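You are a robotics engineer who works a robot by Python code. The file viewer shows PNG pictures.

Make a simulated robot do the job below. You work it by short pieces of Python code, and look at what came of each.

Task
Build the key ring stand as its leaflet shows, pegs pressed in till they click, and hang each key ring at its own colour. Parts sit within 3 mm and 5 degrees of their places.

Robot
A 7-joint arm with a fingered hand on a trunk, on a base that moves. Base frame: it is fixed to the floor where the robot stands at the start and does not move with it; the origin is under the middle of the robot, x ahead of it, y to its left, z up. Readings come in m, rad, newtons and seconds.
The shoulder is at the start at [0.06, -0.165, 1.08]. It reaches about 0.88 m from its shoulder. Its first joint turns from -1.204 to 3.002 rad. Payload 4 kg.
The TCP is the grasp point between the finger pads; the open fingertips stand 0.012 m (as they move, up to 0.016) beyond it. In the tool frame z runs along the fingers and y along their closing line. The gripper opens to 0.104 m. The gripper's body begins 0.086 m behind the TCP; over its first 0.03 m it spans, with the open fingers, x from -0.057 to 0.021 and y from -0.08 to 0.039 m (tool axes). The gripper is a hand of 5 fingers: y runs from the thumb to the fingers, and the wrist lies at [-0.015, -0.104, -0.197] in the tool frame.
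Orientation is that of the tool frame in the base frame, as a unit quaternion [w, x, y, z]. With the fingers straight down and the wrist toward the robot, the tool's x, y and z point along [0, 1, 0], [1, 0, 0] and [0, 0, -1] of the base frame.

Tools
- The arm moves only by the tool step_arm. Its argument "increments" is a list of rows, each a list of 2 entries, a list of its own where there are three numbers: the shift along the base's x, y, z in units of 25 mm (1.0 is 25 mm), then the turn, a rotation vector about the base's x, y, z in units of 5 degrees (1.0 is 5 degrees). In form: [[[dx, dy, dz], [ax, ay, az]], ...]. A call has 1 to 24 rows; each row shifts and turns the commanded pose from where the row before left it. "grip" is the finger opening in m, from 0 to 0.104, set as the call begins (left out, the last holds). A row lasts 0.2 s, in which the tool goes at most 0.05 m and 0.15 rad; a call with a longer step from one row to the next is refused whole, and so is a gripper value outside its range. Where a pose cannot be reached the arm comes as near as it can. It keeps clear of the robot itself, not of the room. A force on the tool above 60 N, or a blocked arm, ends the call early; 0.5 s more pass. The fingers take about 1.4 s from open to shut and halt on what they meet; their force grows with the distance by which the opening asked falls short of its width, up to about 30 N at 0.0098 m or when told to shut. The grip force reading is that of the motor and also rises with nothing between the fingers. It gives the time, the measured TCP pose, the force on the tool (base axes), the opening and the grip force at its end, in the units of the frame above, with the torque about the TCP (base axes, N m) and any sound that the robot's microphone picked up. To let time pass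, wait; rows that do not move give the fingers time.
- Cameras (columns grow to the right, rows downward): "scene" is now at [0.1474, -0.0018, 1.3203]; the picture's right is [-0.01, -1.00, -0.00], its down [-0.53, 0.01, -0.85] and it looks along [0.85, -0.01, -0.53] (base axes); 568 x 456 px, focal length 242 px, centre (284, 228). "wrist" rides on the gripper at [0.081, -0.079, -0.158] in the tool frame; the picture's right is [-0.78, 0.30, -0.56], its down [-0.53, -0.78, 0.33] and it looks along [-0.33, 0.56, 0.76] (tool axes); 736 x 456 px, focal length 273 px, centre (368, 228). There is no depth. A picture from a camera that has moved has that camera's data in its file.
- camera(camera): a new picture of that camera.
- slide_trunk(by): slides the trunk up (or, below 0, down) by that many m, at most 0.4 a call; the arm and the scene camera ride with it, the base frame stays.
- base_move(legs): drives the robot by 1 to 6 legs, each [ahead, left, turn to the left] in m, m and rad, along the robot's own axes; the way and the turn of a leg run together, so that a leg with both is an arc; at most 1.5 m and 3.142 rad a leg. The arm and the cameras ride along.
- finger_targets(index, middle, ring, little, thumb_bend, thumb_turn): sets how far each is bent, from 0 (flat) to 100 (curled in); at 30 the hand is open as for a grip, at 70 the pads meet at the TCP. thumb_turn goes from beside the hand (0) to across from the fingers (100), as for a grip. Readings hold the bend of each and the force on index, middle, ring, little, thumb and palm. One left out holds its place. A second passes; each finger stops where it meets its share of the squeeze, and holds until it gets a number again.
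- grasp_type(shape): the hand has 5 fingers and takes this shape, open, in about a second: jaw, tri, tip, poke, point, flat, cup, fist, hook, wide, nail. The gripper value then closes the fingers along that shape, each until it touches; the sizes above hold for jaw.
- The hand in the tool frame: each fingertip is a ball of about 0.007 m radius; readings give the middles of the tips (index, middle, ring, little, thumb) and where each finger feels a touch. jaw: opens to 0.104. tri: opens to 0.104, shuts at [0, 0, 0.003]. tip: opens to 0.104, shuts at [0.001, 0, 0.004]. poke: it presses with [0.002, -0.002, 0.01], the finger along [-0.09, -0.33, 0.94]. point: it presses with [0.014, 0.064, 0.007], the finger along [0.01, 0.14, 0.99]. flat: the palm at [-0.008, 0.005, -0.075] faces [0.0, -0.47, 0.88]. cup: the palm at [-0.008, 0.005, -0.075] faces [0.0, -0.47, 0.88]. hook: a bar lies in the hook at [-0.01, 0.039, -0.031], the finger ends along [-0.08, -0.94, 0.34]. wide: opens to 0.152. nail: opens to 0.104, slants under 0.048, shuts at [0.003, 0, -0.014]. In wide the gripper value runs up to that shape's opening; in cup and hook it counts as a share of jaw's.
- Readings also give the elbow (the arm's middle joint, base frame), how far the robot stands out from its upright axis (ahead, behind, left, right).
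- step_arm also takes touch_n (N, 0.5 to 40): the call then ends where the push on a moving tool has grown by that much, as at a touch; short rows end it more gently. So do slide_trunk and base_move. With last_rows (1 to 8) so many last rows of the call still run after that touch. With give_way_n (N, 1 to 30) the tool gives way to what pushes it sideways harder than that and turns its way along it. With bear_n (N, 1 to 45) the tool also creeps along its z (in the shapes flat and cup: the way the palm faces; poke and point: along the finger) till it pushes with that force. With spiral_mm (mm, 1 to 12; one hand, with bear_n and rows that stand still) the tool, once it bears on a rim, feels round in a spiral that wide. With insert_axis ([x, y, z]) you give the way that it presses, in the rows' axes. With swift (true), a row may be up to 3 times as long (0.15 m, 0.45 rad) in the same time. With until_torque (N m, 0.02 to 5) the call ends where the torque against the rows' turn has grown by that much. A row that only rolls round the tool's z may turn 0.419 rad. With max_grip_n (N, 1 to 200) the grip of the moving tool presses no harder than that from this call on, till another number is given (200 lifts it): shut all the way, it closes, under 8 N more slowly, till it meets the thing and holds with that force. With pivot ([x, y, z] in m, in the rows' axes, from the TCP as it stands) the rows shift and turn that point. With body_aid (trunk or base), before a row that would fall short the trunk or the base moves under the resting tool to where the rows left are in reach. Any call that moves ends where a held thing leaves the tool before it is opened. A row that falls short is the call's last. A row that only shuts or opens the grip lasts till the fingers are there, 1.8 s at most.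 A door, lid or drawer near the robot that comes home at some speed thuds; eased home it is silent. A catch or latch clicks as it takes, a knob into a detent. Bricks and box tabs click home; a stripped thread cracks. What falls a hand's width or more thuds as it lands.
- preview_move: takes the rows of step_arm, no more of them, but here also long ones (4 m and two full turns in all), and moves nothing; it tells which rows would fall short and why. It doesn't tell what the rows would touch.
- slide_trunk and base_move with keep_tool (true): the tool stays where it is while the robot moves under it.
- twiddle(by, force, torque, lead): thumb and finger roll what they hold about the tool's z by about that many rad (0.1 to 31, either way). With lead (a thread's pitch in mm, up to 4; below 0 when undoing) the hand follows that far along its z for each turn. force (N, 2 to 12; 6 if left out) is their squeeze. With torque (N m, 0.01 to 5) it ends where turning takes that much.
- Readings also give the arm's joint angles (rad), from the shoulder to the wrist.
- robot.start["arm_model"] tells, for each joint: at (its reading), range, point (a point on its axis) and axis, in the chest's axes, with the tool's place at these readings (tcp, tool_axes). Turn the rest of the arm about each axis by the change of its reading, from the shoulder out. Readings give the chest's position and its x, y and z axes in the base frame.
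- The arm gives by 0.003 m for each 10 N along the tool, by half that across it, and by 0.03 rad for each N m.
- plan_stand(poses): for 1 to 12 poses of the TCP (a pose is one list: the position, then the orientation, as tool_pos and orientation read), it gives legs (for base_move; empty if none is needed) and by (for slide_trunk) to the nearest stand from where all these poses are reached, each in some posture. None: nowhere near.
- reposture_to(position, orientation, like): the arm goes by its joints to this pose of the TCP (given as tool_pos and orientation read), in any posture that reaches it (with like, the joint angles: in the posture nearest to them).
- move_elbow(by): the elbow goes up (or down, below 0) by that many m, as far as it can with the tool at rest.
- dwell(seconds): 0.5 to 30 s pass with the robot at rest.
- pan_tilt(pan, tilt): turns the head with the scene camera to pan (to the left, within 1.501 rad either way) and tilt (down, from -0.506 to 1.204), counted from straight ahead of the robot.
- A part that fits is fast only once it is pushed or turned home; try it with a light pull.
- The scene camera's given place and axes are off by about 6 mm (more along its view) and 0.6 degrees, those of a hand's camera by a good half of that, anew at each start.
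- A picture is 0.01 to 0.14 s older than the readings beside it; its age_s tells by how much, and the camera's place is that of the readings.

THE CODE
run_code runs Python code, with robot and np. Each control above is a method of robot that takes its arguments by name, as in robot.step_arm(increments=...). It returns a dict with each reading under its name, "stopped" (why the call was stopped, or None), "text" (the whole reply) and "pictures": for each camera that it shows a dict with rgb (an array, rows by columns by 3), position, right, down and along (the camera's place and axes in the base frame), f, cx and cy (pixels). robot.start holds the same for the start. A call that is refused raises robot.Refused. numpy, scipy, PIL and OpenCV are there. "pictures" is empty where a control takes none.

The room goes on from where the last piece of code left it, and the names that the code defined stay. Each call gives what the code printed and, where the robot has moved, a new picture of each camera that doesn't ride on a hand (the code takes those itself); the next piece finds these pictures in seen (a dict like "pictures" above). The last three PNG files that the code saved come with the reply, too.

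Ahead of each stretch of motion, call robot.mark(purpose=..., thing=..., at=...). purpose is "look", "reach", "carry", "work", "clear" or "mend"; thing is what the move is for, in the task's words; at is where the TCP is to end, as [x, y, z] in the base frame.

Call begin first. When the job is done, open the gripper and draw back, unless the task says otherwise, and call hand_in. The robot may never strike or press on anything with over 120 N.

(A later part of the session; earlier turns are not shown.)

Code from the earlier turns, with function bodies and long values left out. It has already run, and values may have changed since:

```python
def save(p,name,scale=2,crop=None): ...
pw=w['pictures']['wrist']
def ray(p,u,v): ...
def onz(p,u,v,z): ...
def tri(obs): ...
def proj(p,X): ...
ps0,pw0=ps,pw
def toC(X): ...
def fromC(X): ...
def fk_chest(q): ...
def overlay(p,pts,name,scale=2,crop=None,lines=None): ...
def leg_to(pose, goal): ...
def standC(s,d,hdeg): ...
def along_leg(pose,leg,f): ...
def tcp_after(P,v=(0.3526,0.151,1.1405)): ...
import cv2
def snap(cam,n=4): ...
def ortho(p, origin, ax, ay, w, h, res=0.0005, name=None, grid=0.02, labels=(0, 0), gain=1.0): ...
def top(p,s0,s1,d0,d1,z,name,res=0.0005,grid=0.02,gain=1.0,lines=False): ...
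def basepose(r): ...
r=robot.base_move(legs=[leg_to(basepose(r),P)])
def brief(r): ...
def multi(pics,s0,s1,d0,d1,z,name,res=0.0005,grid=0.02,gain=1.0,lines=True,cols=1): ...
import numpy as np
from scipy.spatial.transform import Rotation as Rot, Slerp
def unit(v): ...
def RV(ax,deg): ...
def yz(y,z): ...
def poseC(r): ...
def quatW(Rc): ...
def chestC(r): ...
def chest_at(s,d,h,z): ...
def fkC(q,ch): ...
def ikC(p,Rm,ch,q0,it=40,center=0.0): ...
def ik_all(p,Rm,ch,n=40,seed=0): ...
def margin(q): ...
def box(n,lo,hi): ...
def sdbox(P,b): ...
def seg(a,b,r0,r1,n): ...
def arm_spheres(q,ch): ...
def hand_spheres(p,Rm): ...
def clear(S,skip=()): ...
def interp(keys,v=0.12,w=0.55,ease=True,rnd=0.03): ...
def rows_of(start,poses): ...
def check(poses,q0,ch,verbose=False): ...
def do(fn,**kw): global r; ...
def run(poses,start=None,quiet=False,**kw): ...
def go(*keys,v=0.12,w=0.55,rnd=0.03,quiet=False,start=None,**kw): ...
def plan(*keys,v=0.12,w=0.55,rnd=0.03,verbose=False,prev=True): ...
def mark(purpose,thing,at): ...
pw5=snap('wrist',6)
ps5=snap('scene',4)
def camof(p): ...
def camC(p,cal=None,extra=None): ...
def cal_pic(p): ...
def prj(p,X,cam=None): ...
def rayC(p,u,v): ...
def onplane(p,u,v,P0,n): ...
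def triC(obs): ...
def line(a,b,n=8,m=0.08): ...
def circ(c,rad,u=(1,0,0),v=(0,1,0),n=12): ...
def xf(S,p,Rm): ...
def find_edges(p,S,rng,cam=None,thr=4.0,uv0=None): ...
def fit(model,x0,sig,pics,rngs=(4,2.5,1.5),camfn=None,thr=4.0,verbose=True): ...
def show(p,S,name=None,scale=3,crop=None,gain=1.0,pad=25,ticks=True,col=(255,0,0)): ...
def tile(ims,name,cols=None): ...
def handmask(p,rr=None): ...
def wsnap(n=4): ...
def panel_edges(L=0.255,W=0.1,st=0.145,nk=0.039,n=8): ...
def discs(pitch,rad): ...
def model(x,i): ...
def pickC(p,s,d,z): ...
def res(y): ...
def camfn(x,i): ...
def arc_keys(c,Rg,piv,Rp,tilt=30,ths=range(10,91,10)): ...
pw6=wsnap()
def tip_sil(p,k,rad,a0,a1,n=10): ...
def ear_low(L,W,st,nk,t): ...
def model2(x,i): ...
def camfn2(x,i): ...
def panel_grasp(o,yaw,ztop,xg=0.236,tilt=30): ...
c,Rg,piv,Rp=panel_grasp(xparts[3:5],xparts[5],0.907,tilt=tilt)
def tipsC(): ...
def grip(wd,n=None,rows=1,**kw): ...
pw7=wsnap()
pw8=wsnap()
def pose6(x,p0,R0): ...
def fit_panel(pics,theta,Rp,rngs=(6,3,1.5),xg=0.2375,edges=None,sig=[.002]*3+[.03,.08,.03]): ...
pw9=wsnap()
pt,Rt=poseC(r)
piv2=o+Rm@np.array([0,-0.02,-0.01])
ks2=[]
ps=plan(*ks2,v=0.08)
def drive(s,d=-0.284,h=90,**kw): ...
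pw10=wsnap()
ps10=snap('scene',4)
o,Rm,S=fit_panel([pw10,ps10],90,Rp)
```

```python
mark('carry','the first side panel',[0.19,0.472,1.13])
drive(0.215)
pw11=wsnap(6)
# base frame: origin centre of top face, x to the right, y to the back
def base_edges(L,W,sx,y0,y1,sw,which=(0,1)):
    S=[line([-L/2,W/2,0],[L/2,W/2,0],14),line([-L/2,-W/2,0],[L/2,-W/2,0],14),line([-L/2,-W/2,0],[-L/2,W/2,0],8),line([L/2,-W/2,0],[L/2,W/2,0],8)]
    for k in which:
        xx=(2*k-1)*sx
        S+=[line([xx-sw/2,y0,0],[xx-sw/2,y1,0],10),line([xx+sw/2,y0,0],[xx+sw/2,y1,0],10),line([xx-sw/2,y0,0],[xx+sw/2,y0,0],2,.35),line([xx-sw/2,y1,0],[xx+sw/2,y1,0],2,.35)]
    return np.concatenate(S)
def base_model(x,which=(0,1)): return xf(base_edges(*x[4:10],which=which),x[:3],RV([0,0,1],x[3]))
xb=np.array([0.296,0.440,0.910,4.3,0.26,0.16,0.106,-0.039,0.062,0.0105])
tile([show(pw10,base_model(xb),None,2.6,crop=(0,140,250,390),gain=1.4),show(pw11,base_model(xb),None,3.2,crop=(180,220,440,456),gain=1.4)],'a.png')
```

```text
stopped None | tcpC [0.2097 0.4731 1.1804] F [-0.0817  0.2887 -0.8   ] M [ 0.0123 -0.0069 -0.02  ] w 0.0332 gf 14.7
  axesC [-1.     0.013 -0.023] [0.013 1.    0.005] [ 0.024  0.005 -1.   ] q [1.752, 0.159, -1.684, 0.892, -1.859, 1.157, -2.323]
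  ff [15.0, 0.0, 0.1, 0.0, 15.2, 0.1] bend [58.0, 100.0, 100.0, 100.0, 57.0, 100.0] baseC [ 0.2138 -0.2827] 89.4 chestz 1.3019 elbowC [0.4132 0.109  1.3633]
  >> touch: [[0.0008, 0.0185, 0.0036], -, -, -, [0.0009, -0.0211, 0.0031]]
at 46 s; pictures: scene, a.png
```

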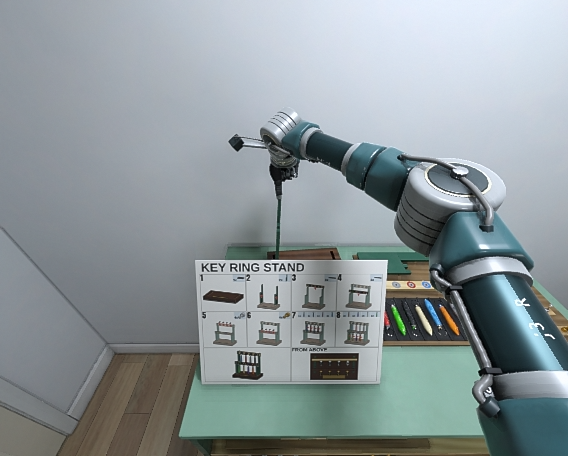

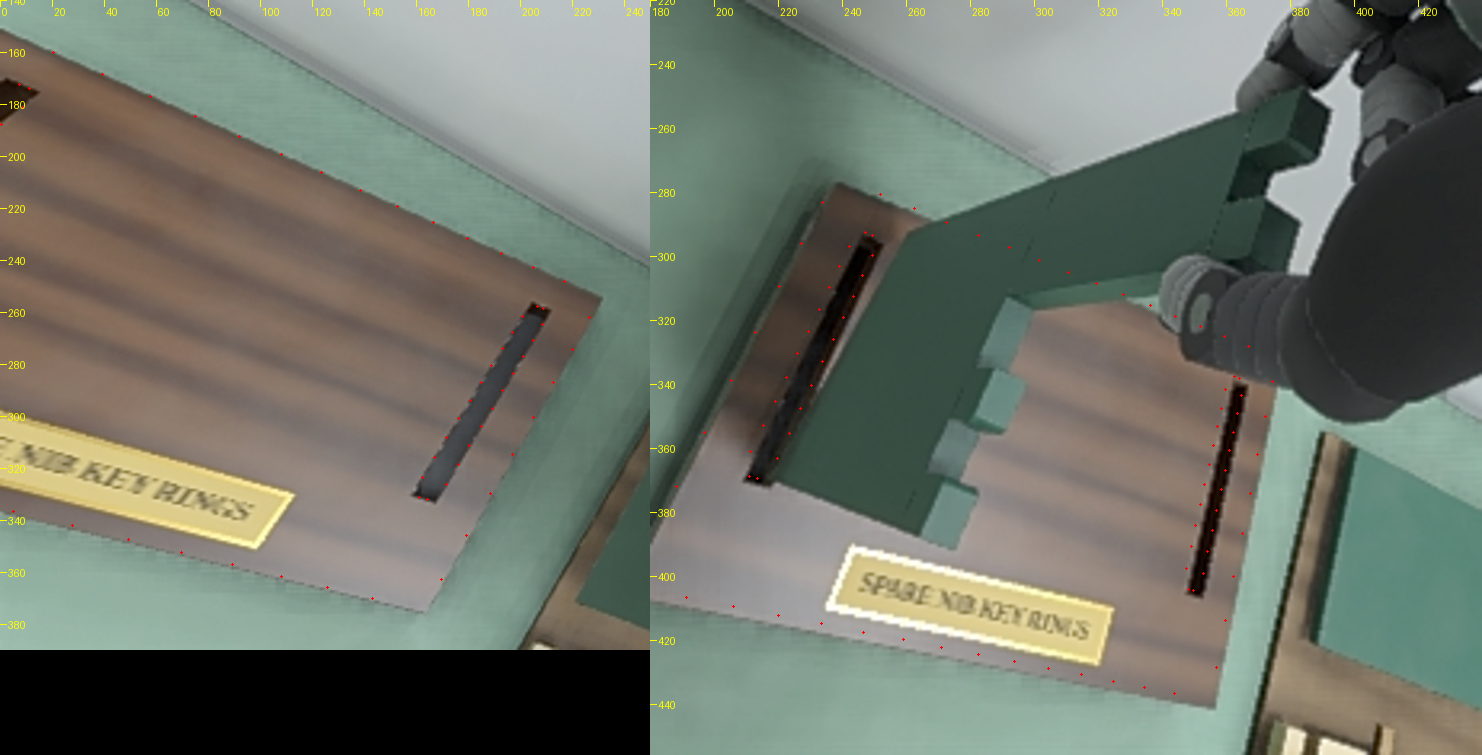

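```python
def add_mask(p,hulls,grow=4):
    m=np.array(p['mask']) if p.get('mask') is not None else np.zeros(np.asarray(p['rgb']).shape[:2],np.uint8)
    m2=np.zeros_like(m)
    for X in hulls: cv2.fillConvexPoly(m2,cv2.convexHull(prj(p,X).round().astype(np.int32)),255)
    if grow: m2=cv2.dilate(m2,np.ones((2*grow+1,2*grow+1),np.uint8))
    q=dict(p);q['mask']=np.maximum(m,m2);return q
def boxpts(lo,hi): return np.array([[a,b,c] for a in (lo[0],hi[0]) for b in (lo[1],hi[1]) for c in (lo[2],hi[2])])
def panel_hulls(o,Rm): return [boxpts([0,-.1005,-.01],[.16,0,0])@Rm.T+o,boxpts([0,-.04,-.01],[.256,0,0])@Rm.T+o]
def panel_edges_up(L=0.256,W=0.1005,st=0.1452,nk=0.0403,t=0.01,ch=0.0015):
    S=[line([0,0,0],[L-.03,0,0],16),line([ch,0,0],[ch,-W,0],12),line([0,-W,0],[st+.015,-W,0],10),line([st,-nk,0],[L-.04,-nk,0],6),line([L,0,0],[L,-0.012,0],3,.25),line([L,-nk,0],[L,-nk+0.012,0],3,.25),line([st+.015,-W,0],[st+.015,-W+.012,0],3,.25),line([st+.015,-W+.027,0],[st+.015,-W+.039,0],3,.25),line([st,-nk,0],[st,-W+.04,0],4,.2),line([L-.015,-.014,0],[L-.015,-.026,0],3,.25),line([st,-W+.014,0],[st,-W+.025,0],3,.25),
       line([st+.015,-W,-t],[st+.015,-W+.012,-t],3,.25),line([st+.015,-W+.027,-t],[st+.015,-W+.039,-t],3,.25),line([L,0,-t],[L,-0.012,-t],3,.25),line([st+.015,-W,0],[st+.015,-W,-t],3,.25),line([L,0,0],[L,0,-t],3,.25),line([st,-nk,-t],[L-.06,-nk,-t],4)]
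    return np.concatenate(S)
PU=panel_edges_up()
o,Rm,S=fit_panel([pw11],88,Rp,edges=PU,xg=0.236,rngs=(4,2,1.2),sig=[.0015]*3+[.03,.05,.02])
m11=add_mask(pw11,panel_hulls(o,Rm),2); m11['mask'][:400,385:]=255
xb,sd=fit(lambda x,i:base_model(x),xb,[.005,.005,.005,1,.004,.004,.002,.003,.003,.0005],[pw10,m11],rngs=(3.5,2,1.2)); print(xb,sd)
show(pw11,np.r_[S,base_model(xb)],'a.png',5,crop=(175,235,400,450),gain=1.5)
```

```text
fit med|res| px [(0.15, 75)]
panel origin [0.1946 0.4945 0.9418] axes [ 0.051 -0.01   0.999] [0.02  1.    0.009] [-0.999  0.019  0.051] theta 87.0
 tips in panel frame [[0.2358, 0.0037, -0.0031], [0.2365, -0.0456, -0.0021]] sd [0.0003 0.0003 0.0006 0.0021 0.0016 0.0031]
fit med|res| px [(0.18, 54), (0.2, 68)]
[ 0.2968  0.4385  0.9145  4.3472  0.26    0.1609  0.1051 -0.0391  0.0626  0.0103] [0.0001 0.0002 0.0004 0.0844 0.0004 0.0003 0.0001 0.0004 0.0004 0.0002]
at 46 s; pictures: a.png
```

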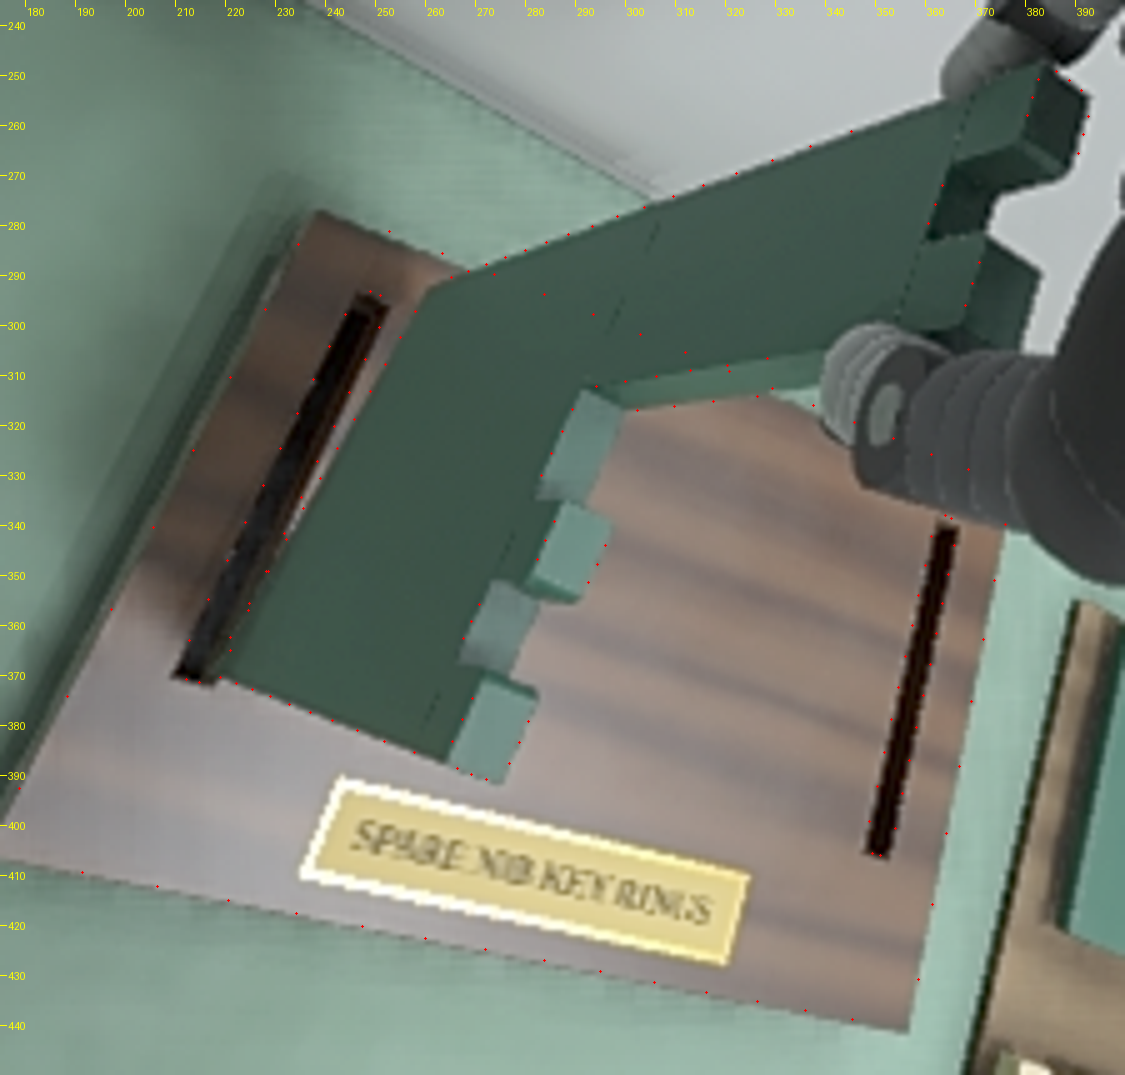

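```python
def baseT(xb): return xb[:3].copy(),RV([0,0,1],xb[3])
def panel_target(k,h):
    bo,bR=baseT(xb); return bo+bR@np.array([(2*k-1)*xb[6]-0.005,(xb[7]+xb[8])/2+0.05025,h]), bR@RV([0,1,0],-90)
def tool_for(cur,tgt,tool=None):
    pt,Rt=tool or poseC(r); Q=tgt[1]@cur[1].T; return tgt[0]+Q@(pt-cur[0]),Q@Rt
T=tool_for((o,Rm),panel_target(0,0.004)); print(T[0])
go(T,v=0.04,w=0.2,rnd=0.005,touch_n=3)
pw12=wsnap(6)
o,Rm,S=fit_panel([pw12],90,baseT(xb)[1],edges=PU,xg=0.236,rngs=(3,2,1.2),sig=[.0015]*3+[.03,.05,.02])
m12=add_mask(pw12,panel_hulls(o,Rm),1); m12['mask'][:400,385:]=255
xb2,sd=fit(lambda x,i:base_model(x),xb,[.002,.002,.002,.3,1e-5,1e-5,1e-5,1e-5,1e-5,1e-5],[m12],rngs=(2.5,1.5,1.2)); print(xb2,sd)
bo,bR=baseT(xb2); print('foot corners in base frame',((np.array([[0,0,0],[0,-.1005,0],[0,0,-.01]])@Rm.T+o-bo)@bR), 'slot x',-xb[6]-xb[9]/2,-xb[6]+xb[9]/2,'y',xb[7:9])
show(pw12,np.r_[S,base_model(xb2)],'a.png',7,crop=(185,265,325,410),gain=1.7)
```

```text
[0.1872 0.4734 1.1578]
stopped None | tcpC [0.1888 0.4734 1.1571] F [-0.3867 -0.8369 -1.1   ] M [ 0.0467 -0.018   0.01  ] w 0.0332 gf 15.2
  axesC [-0.994 -0.079 -0.07 ] [-0.079  0.997  0.003] [ 0.07   0.008 -0.998] q [1.719, 0.106, -1.698, 0.853, -1.868, 1.121, -2.4]
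  ff [15.1, 0.1, 0.0, 0.0, 15.2, 0.1] bend [58.0, 100.0, 100.0, 100.0, 57.0, 100.0] baseC [ 0.2136 -0.2826] 89.4 chestz 1.3019 elbowC [0.3964 0.1095 1.3489]
  >> touch: [[0.0008, 0.0192, 0.0041], -, -, -, [0.0007, -0.0203, 0.003]] | joints allow a turn about the tool's z of: [0.698, -0.349]
fit med|res| px [(0.21, 53)]
panel origin [0.1815 0.4917 0.9164] axes [ 0.012 -0.005  1.   ] [-0.078  0.997  0.006] [-0.997 -0.078  0.011] theta 89.3
 tips in panel frame [[0.2374, 0.0052, -0.003], [0.238, -0.0441, -0.0017]] sd [0.0004 0.0004 0.0008 0.0028 0.0017 0.0055]
fit med|res| px [(0.21, 53)]
[ 0.2971  0.4374  0.9142  4.1767  0.26    0.1609  0.1051 -0.0391  0.0626  0.0103] [0.0003 0.0002 0.0006 0.1264 0.     0.     0.     0.     0.     0.    ]
foot corners in base frame [[-0.1113  0.0626  0.0021]
 [-0.1107 -0.0379  0.0016]
 [-0.1013  0.0626  0.002 ]] slot x -0.1102501737468325 -0.09999747544794722 y [-0.0391  0.0626]
at 48 s; pictures: scene, a.png
```

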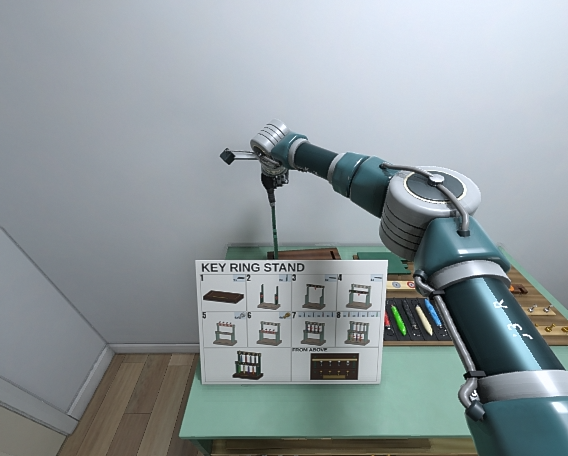

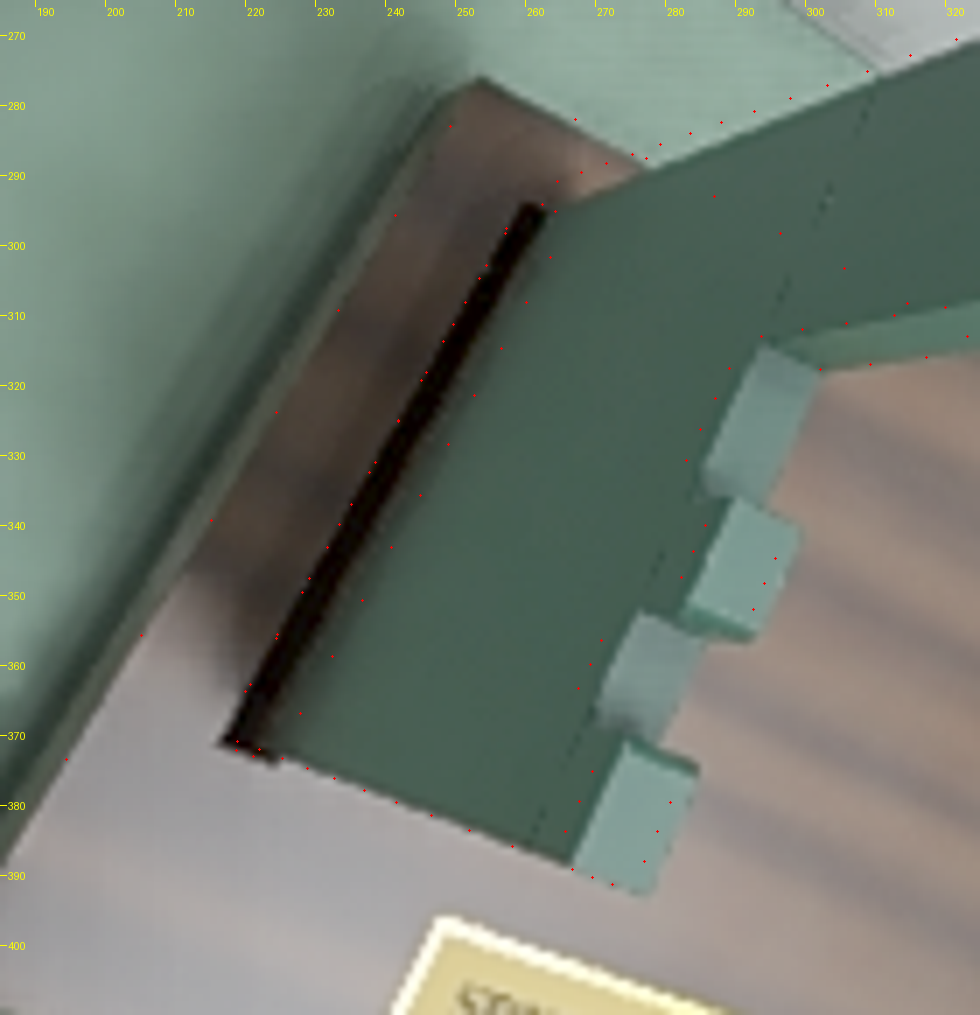

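```python
def to_tool(ob,tool): return tool[1].T@(ob[0]-tool[0]),tool[1].T@ob[1]
def from_tool(h,tool=None):
    tool=tool or poseC(r); return tool[0]+tool[1]@h[0],tool[1]@h[1]
def fit_obj(pics,edges,ob,g,sig,rngs=(2,1.5,1.2),thr=4.0):
    c=ob[0]+ob[1]@np.array(g)
    def ps_(x):
        pc,Rm=pose6(x,c,ob[1]);return pc-Rm@np.array(g),Rm
    x,sd=fit(lambda x,i:xf(edges,*ps_(x)),np.zeros(6),sig,pics,rngs,thr=thr); print(' change',(x[:3]*1000).round(1),'mm',np.degrees(x[3:]).round(2),'deg')
    return ps_(x)
ob11=(np.array([0.1946,0.4945,0.9418]),yz([0.02,1,0.009],[-0.999,0.019,0.051]))
ob11=fit_obj([pw11],PU,ob11,[0.236,-.02,-.005],[.001]*3+[.01]*3)
HELD=to_tool(ob11,pw11['tool'])
o,Rm=fit_obj([pw12],PU,from_tool(HELD),[0.236,-.02,-.005],[.0005]*3+[.005]*3,rngs=(1.5,1.2))
print('foot corners in base frame',((np.array([[0,0,0],[0,-.1005,0],[0,0,-.01]])@Rm.T+o-bo)@bR)); print(bR.T@Rm)
```

```text
fit med|res| px [(0.12, 75)]
 change [ 0.   0.  -0.2] mm [-0.01  0.02 -0.02] deg
fit med|res| px [(0.24, 39)]
 change [-0.2 -0.7 -0.3] mm [-0.3   0.32  0.23] deg
foot corners in base frame [[-0.1115  0.0625  0.0032]
 [-0.111  -0.038   0.003 ]
 [-0.1015  0.0625  0.0031]]
[[ 0.0108 -0.0041 -0.9999]
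 [-0.0018  1.     -0.0041]
 [ 0.9999  0.0019  0.0108]]
at 48 s; pictures: none, as the robot has not moved
```

```python
PU2=np.r_[PU[:16],PU[28:]]
o,Rm=fit_obj([pw12],PU2,from_tool(HELD),[0.236,-.02,-.005],[.001]*3+[.02]*3,rngs=(4,2.5,1.5,1.2))
print('foot corners in base frame',((np.array([[0,0,0],[0,-.1005,0],[0,0,-.01]])@Rm.T+o-bo)@bR)); print(bR.T@Rm); print(((tipsC()[[0,4]]-o)@Rm))
tile([show(pw12,np.r_[xf(PU,o,Rm),base_model(xb2)[44:68]],None,5,crop=(205,240,400,400),gain=1.7),show(pw11,xf(PU,*ob11),None,5,crop=(300,240,400,400),gain=1.7)],'a.png')
```

```text
fit med|res| px [(0.12, 64)]
 change [-0.3 -1.1 -0.5] mm [-0.12 -1.3   0.04] deg
foot corners in base frame [[-0.1048  0.0624  0.0029]
 [-0.1047 -0.0381  0.0026]
 [-0.0948  0.0625  0.0031]]
[[-0.0177 -0.0008 -0.9998]
 [-0.0029  1.     -0.0008]
 [ 0.9998  0.0029 -0.0177]]
[[ 0.2366  0.0047 -0.0034]
 [ 0.2371 -0.0446 -0.0023]]
at 48 s; pictures: a.png
```

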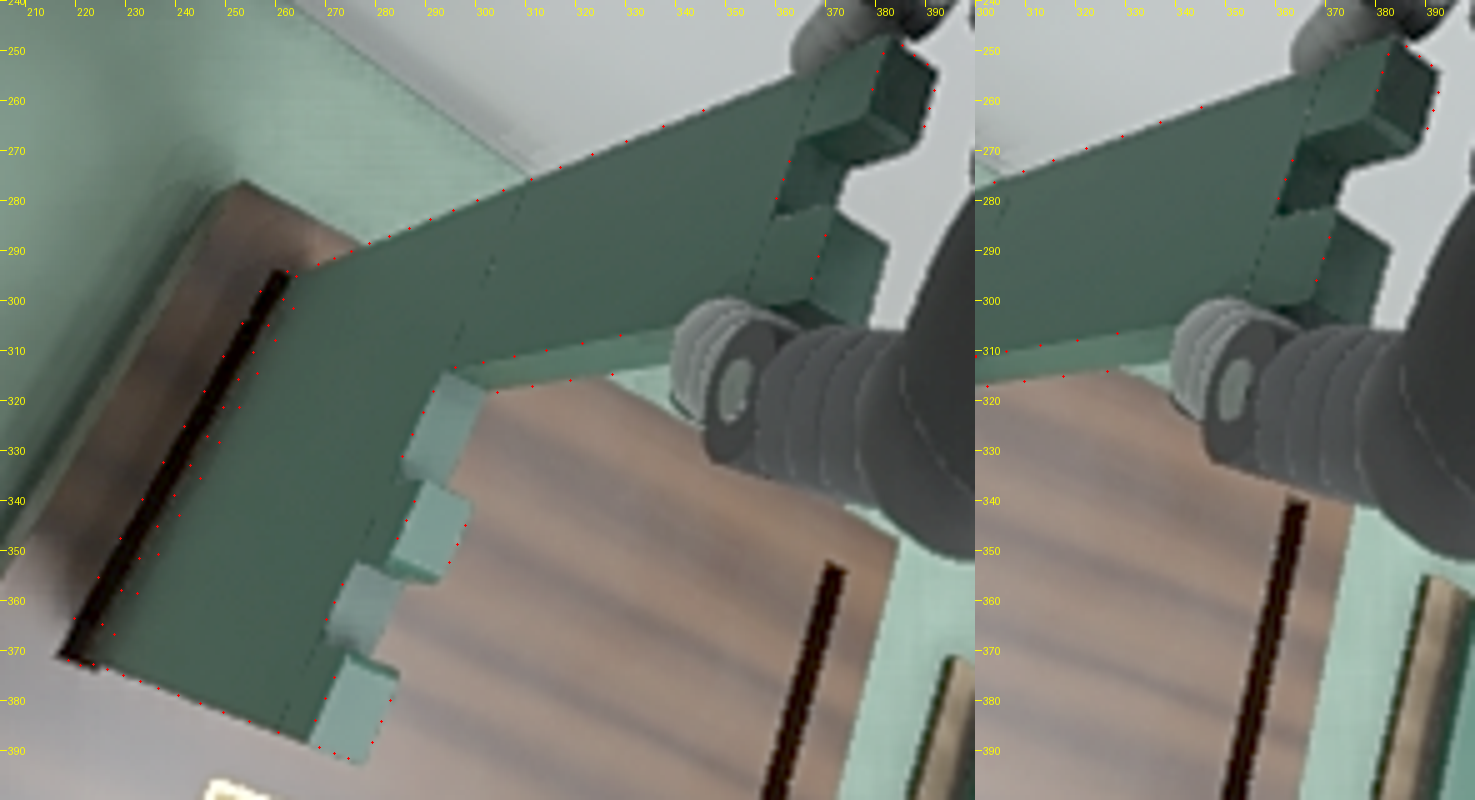

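```python
xb=xb2.copy()
HELD=to_tool((o,Rm),pw12['tool'])
T=tool_for((o,Rm),panel_target(0,0.002)); print(T[0]-poseC(r)[0])
go(T,v=0.008,w=0.03,rnd=0.002,touch_n=3)
def look_panel(k):
    global o,Rm,HELD,xb,pw
    pw=wsnap(5)
    o,Rm=fit_obj([pw],PU2,from_tool(HELD),[0.236,-.02,-.005],[.001]*3+[.02]*3,rngs=(4,2.5,1.5,1.2)); HELD=to_tool((o,Rm),pw['tool'])
    m=add_mask(pw,panel_hulls(o,Rm),1); m['mask'][:400,385:]=255
    xq,sd=fit(lambda x,i:base_model(x),xb,[.002,.002,.001,.3,1e-5,1e-5,1e-5,1e-5,1e-5,1e-5],[m],rngs=(2.5,1.5,1.2)); print('base',xq[:4])
    bo,bR=baseT(xq); f=(np.array([[0,0,-.005],[0,-.1005,-.005]])@Rm.T+o-bo)@bR-[(2*k-1)*xq[6],(xq[7]+xq[8])/2,0]-np.array([[0,.05025,0],[0,-.05025,0]])
    print('foot error back,front (mm)',(f*1000).round(1).tolist(),'up',(bR.T@Rm[:,0]).round(3),'tips',((tipsC()[[0,4]]-o)@Rm).round(4).tolist())
    show(pw,np.r_[xf(PU,o,Rm),base_model(xq)[44+24*k:68+24*k]],'a.png',5,crop=(195,240,400,410),gain=1.7)
    return xq,f
xq,f=look_panel(0)
```

```text
[-0.0011  0.0002 -0.0009]
stopped None | tcpC [0.1866 0.4731 1.1579] F [ 0.2197 -0.0418 -2.1   ] M [0.0096 0.0027 0.03  ] w 0.0332 gf 14.6
  axesC [-0.995 -0.079 -0.061] [-0.079  0.997 -0.004] [ 0.061  0.001 -0.998] q [1.716, 0.101, -1.689, 0.84, -1.855, 1.121, -2.412]
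  ff [15.1, 0.0, 0.0, 0.0, 15.2, 0.1] bend [58.0, 100.0, 100.0, 100.0, 57.0, 100.0] baseC [ 0.2136 -0.2826] 89.4 chestz 1.3019 elbowC [0.397  0.1138 1.3493]
  >> touch: [[0.0011, 0.019, 0.0042], -, -, -, [0.001, -0.0218, 0.0035]] | joints allow a turn about the tool's z of: [0.698, -0.349]
fit med|res| px [(0.19, 64)]
 change [1.4 0.8 0.5] mm [ 0.16  0.92 -0.02] deg
fit med|res| px [(0.22, 52)]
base [0.298  0.4385 0.9144 4.1891]
foot error back,front (mm) [[-2.4, -0.8, 4.1], [-2.4, -0.8, 4.1]] up [0.007 0.    1.   ] tips [[0.2359, 0.004, -0.0019], [0.2366, -0.0453, -0.0009]]
at 50 s; pictures: scene, a.png
```

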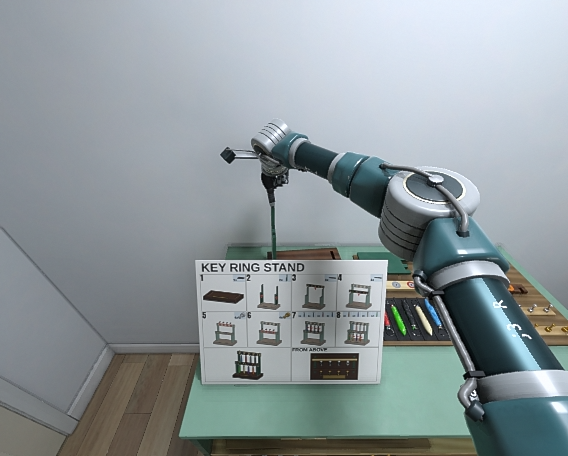

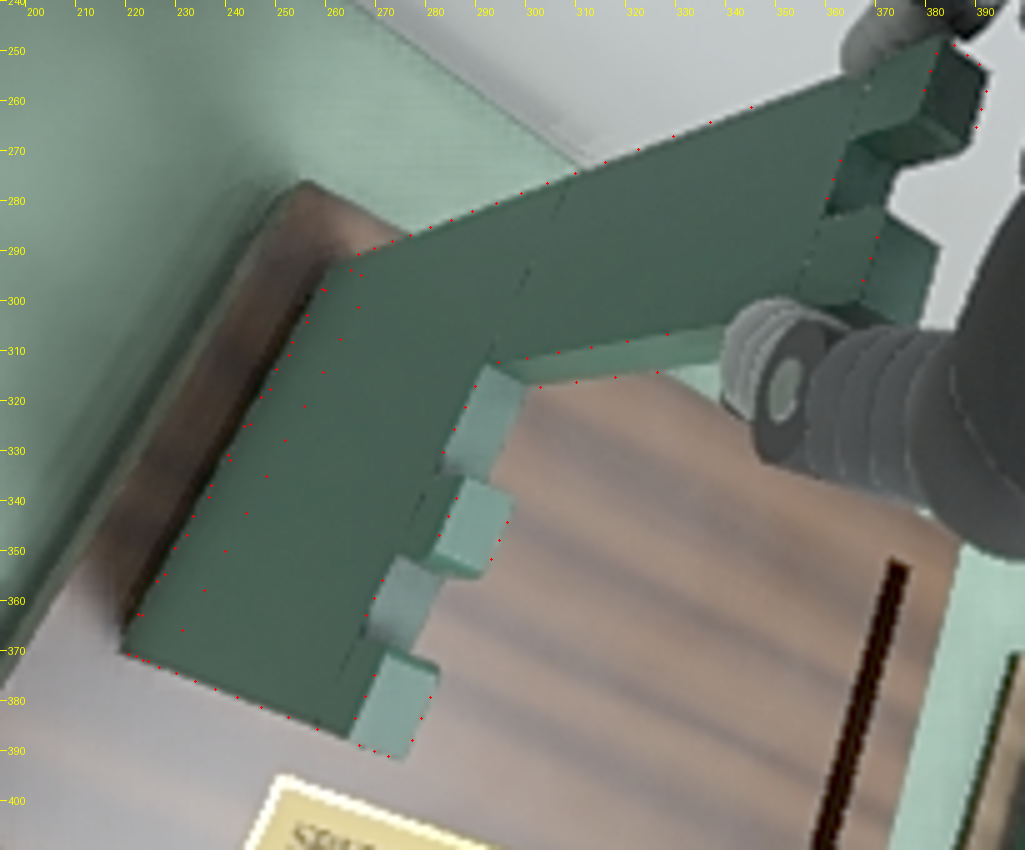

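```python
mark('work','the first side panel',[0.188,0.474,1.135])
pt,Rt=poseC(r); bo,bR=baseT(xq)
p1=pt+bR@np.array([0.0018,0.0007,-0.002])
go(p1,p1-[0,0,0.026],v=0.012,rnd=0.001,touch_n=3)
xq,f=look_panel(0)
```

```text
stopped stopped in row 5: the force on the tool changed by as much as was asked; the commanded pose now lies on the row's line, as far along as the tool got | tcpC [0.1896 0.4738 1.1526] F [ 0.6172 -0.345   0.7   ] M [ 0.0521 -0.0372 -0.01  ] w 0.0334 gf 14.5
  axesC [-0.995 -0.077 -0.059] [-0.077  0.997 -0.006] [ 0.059 -0.002 -0.998] q [1.709, 0.103, -1.693, 0.838, -1.857, 1.114, -2.412]
  ff [15.4, 0.1, 0.1, 0.0, 15.7, 0.0] bend [58.0, 100.0, 100.0, 100.0, 56.0, 100.0] baseC [ 0.2136 -0.2826] 89.4 chestz 1.3019 elbowC [0.3928 0.1135 1.3448]
  >> touch: [[0.0008, 0.0187, 0.004], -, -, -, [0.0009, -0.0207, 0.0035]] | joints allow a turn about the tool's z of: [0.698, -0.349] | stopped in row 5: the force on the tool changed by as much as was asked; the commanded pose now lies on the row's line, as far along as the tool got
fit med|res| px [(0.15, 64)]
 change [-1.6  0.1 -0.5] mm [-0.24  0.57  0.25] deg
fit med|res| px [(0.21, 51)]
base [0.297  0.4375 0.9143 4.0674]
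foot error back,front (mm) [[-3.0, -0.7, -1.8], [-2.5, -0.7, -1.2]] up [0.019 0.006 1.   ] tips [[0.2364, 0.0022, -0.0032], [0.237, -0.0456, -0.0023]]
at 51 s; pictures: scene, a.png
```

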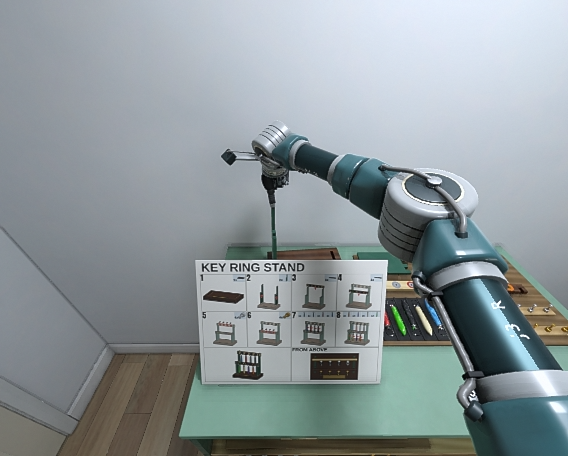

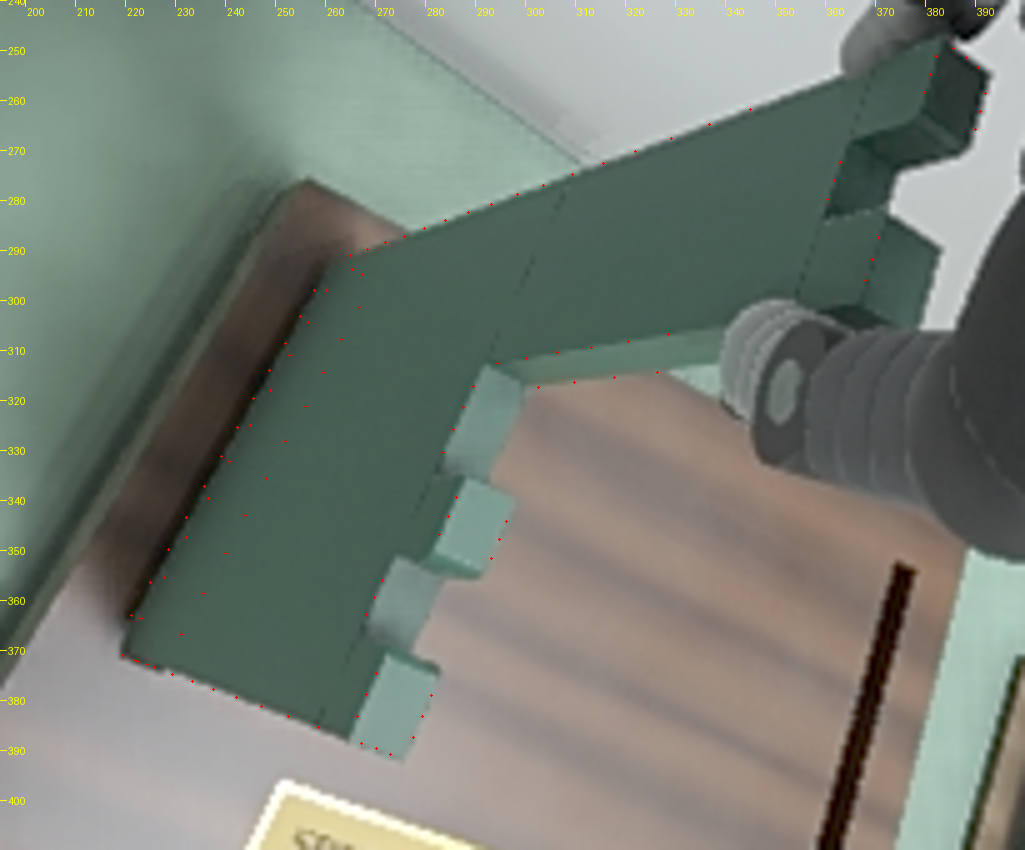

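```python
Z={'wrist':np.zeros(6),'scene':np.zeros(6)}
for p in (pw5,pw6,pw7,pw8,pw9,pw10,pw11,pw12,pw):
    oc,M=camC(p,Z); pt,Rt=p['tool']; print((Rt.T@(oc-pt)*1000).round(1), np.degrees(Rot.from_matrix(Rt.T@M).as_rotvec()).round(2))
for i in range(3):
    p=robot.camera(camera='wrist'); print(p['pictures']['wrist']['position'],p['pictures']['wrist']['along'],list(p.keys()))
```

```text
[  81.7  -78.1 -158.4] [-38.66  38.37 143.72]
[  81.9  -77.5 -159. ] [-38.73  38.38 143.5 ]
[  82.9  -79.2 -159.1] [-38.42  38.58 143.72]
[  83.1  -80.5 -159.5] [-38.41  38.62 143.58]
[  84.1  -79.9 -158.9] [-38.72  38.44 143.67]
[  82.3  -80.  -159.9] [-38.78  38.5  143.63]
[  82.3  -78.7 -160.1] [-38.75  38.4  143.64]
[  82.6  -80.1 -160.8] [-38.6   38.43 143.73]
[  82.8  -79.7 -161.5] [-38.51  38.55 143.66]
[0.5001 0.006  1.3094] [ 0.4785  0.4663 -0.744 ] ['stopped', 'text', 'taken', 'pictures']
[0.5001 0.006  1.3094] [ 0.4785  0.4663 -0.744 ] ['stopped', 'text', 'taken', 'pictures']
[0.5001 0.006  1.3094] [ 0.4785  0.4663 -0.744 ] ['stopped', 'text', 'taken', 'pictures']
at 51 s; pictures: none, as the robot has not moved
```

```python
_ms=[to_tool(camC(p,Z),p['tool']) for p in (pw5,pw6,pw7,pw8,pw9,pw10,pw11,pw12,pw)]
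MOUNT=(np.mean([m[0] for m in _ms[:4]],0),Rot.from_matrix([m[1] for m in _ms]).mean().as_matrix())
def tool_from_cam(p):
    oc,M=camC(p,Z); Rt=M@MOUNT[1].T; return oc-Rt@MOUNT[0],Rt
def wsnap(n=4):
    p=snap('wrist',n);p['tool_read']=poseC(r);p['tool']=tool_from_cam(p);p['tips']=np.array(r['fingertips']);p['mask']=handmask(p,r);return p
HELD=to_tool((o,Rm),tool_from_cam(pw))
def look_panel(k):
    global o,Rm,HELD,xb,pw
    pw=wsnap(5)
    o,Rm=fit_obj([pw],PU2,from_tool(HELD,pw['tool']),[0.236,-.02,-.005],[.001]*3+[.02]*3,rngs=(4,2.5,1.5,1.2)); HELD=to_tool((o,Rm),pw['tool'])
    m=add_mask(pw,panel_hulls(o,Rm),1); m['mask'][:400,385:]=255
    xq,sd=fit(lambda x,i:base_model(x),xb,[.002,.002,.001,.3,1e-5,1e-5,1e-5,1e-5,1e-5,1e-5],[m],rngs=(2.5,1.5,1.2)); print('base',xq[:4])
    bo,bR=baseT(xq); f=(np.array([[0,0,-.005],[0,-.1005,-.005]])@Rm.T+o-bo)@bR-[(2*k-1)*xq[6],(xq[7]+xq[8])/2,0]-np.array([[0,.05025,0],[0,-.05025,0]])
    print('foot error back,front (mm)',(f*1000).round(1).tolist(),'up',(bR.T@Rm[:,0]).round(3),'tips',((pw['tips'][[0,4]]-HELD[0])@HELD[1]).round(4).tolist())
    show(pw,np.r_[xf(PU,o,Rm),base_model(xq)[44+24*k:68+24*k]],'a.png',4,crop=(195,240,400,410),gain=1.7)
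    return xq,f
pt,Rt=poseC(r); R1=RV(bR[:,1],-0.6)@Rt
p1=pt+bR@np.array([0.0003,0.0007,0.003])
go((pt+[0,0,0.003],Rt),(p1,R1),v=0.01,w=0.02,rnd=0.001)
xq,f=look_panel(0)
```

```text
stopped None | tcpC [0.1895 0.4748 1.1572] F [ 0.7806 -0.9223 -0.9   ] M [0.0412 0.0013 0.02  ] w 0.0334 gf 14.7
  axesC [-0.994 -0.087 -0.067] [-0.087  0.996 -0.008] [ 0.067 -0.002 -0.998] q [1.714, 0.101, -1.691, 0.833, -1.854, 1.119, -2.428]
  ff [15.5, 0.0, 0.1, 0.0, 15.4, 0.0] bend [58.0, 100.0, 100.0, 100.0, 56.0, 100.0] baseC [ 0.2136 -0.2826] 89.4 chestz 1.3019 elbowC [0.3955 0.1144 1.3467]
  >> touch: [[0.0012, 0.0191, 0.0045], -, -, -, [0.0002, -0.0213, 0.0024]] | joints allow a turn about the tool's z of: [0.698, -0.349]
fit med|res| px [(0.13, 63)]
 change [-0.2 -0.2  0.2] mm [ 0.16  0.02 -0.04] deg
fit med|res| px [(0.25, 52)]
base [0.2982 0.4383 0.9143 4.3693]
foot error back,front (mm) [[-1.5, 0.0, -0.5], [-0.6, 0.0, 0.1]] up [0.01  0.006 1.   ] tips [[0.2385, 0.0016, -0.0024], [0.2393, -0.0461, -0.0016]]
at 53 s; pictures: scene, a.png
```

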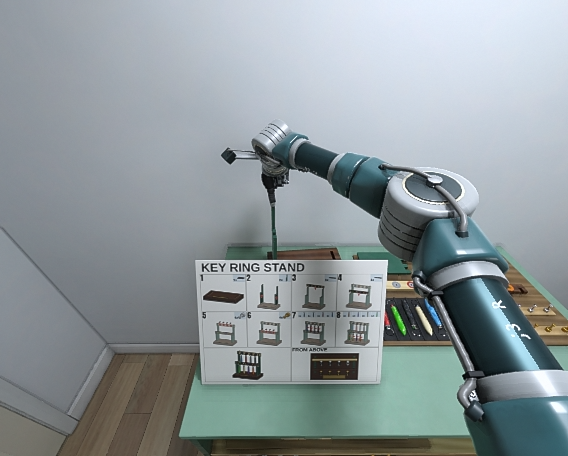

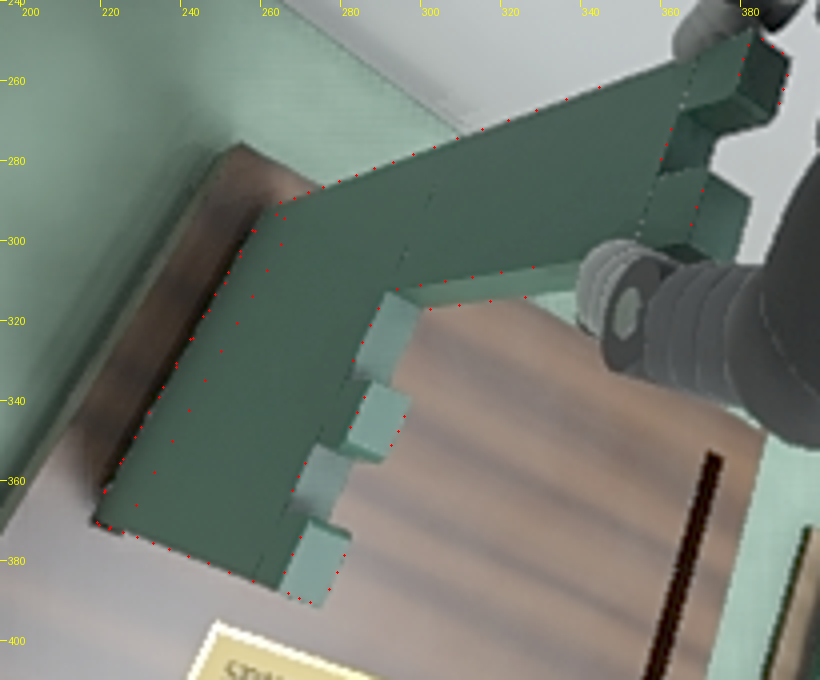

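```python
pt,Rt=poseC(r); R1=RV([0,0,1],-0.3)@RV(bR[:,1],-0.15)@Rt
p1=pt+bR@np.array([0.0003,0,-0.0005])
go((p1,R1),p1-[0,0,0.028],v=0.012,w=0.02,rnd=0.001,touch_n=4)
xq,f=look_panel(0)
```

```text
stopped None | tcpC [0.1894 0.4747 1.1281] F [0.6046 0.0671 1.8   ] M [0.0289 0.0082 0.    ] w 0.0334 gf 15.3
  axesC [-0.995 -0.077 -0.065] [-0.077  0.997 -0.006] [ 0.065 -0.001 -0.998] q [1.677, 0.105, -1.712, 0.846, -1.881, 1.086, -2.389]
  ff [15.3, 0.0, 0.1, 0.0, 15.6, 0.1] bend [58.0, 100.0, 100.0, 100.0, 56.0, 100.0] baseC [ 0.2136 -0.2826] 89.4 chestz 1.302 elbowC [0.3933 0.1156 1.335 ]
  >> touch: [[0.0004, 0.019, 0.0037], -, -, -, [0.0011, -0.0212, 0.0029]] | joints allow a turn about the tool's z of: [0.698, -0.349]
fit med|res| px [(0.15, 63)]
 change [-0.   0.   0.1] mm [-0.18 -0.01  0.04] deg
fit med|res| px [(0.32, 43)]
base [0.2955 0.4385 0.9134 4.2932]
foot error back,front (mm) [[0.0, -0.9, -26.9], [0.2, -0.9, -26.0]] up [0.013 0.009 1.   ] tips [[0.2385, 0.0016, -0.0025], [0.2391, -0.0461, -0.0016]]
at 56 s; pictures: scene, a.png
```

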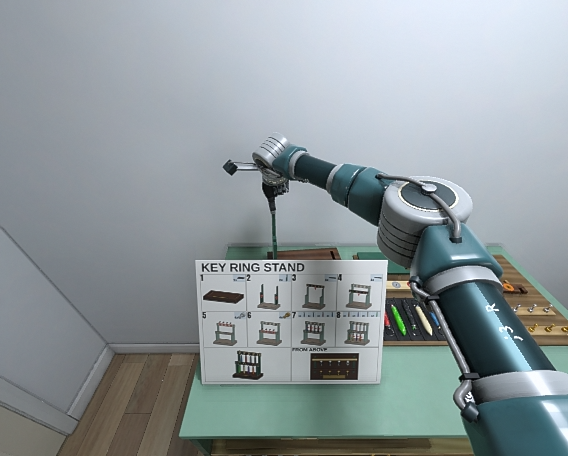

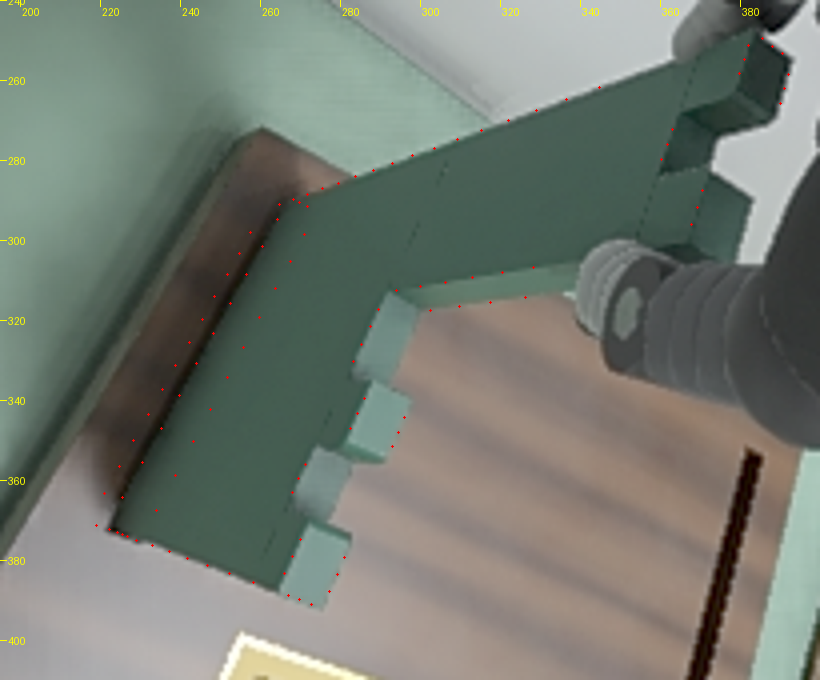

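```python
pt,Rt=poseC(r)
go(pt-[0,0,0.008],v=0.01,rnd=0.001,touch_n=8)
xq,f=look_panel(0)
```

```text
stopped stopped in row 5: the force on the tool changed by as much as was asked; the commanded pose now lies on the row's line, as far along as the tool got | tcpC [0.189  0.4744 1.1276] F [ 0.5609 -0.8805  3.2   ] M [ 0.022  -0.0042 -0.02  ] w 0.0343 gf 15.1
  axesC [-0.995 -0.077 -0.065] [-0.077  0.997 -0.008] [ 0.065 -0.003 -0.998] q [1.674, 0.099, -1.71, 0.834, -1.876, 1.084, -2.398]
  ff [15.6, 0.1, 0.0, 0.0, 16.1, 0.1] bend [58.0, 100.0, 100.0, 100.0, 56.0, 100.0] baseC [ 0.2136 -0.2826] 89.4 chestz 1.3015 elbowC [0.3946 0.1155 1.3364]
  >> touch: [[0.0006, 0.0181, 0.0039], -, -, -, [0.0005, -0.0225, 0.0023]] | joints allow a turn about the tool's z of: [0.698, -0.349] | stopped in row 5: the force on the tool changed by as much as was asked; the commanded pose now lies on the row's line, as far along as the tool got
fit med|res| px [(0.14, 63)]
 change [ 0.4 -0.2  0.3] mm [-0.18  0.07 -0.05] deg
fit med|res| px [(0.31, 43)]
base [0.2972 0.4391 0.914  4.264 ]
foot error back,front (mm) [[-0.3, -1.2, -27.0], [-0.1, -1.2, -25.9]] up [0.013 0.011 1.   ] tips [[0.2383, 0.0018, -0.0021], [0.238, -0.0464, -0.0025]]
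at 57 s; pictures: scene, a.png
```

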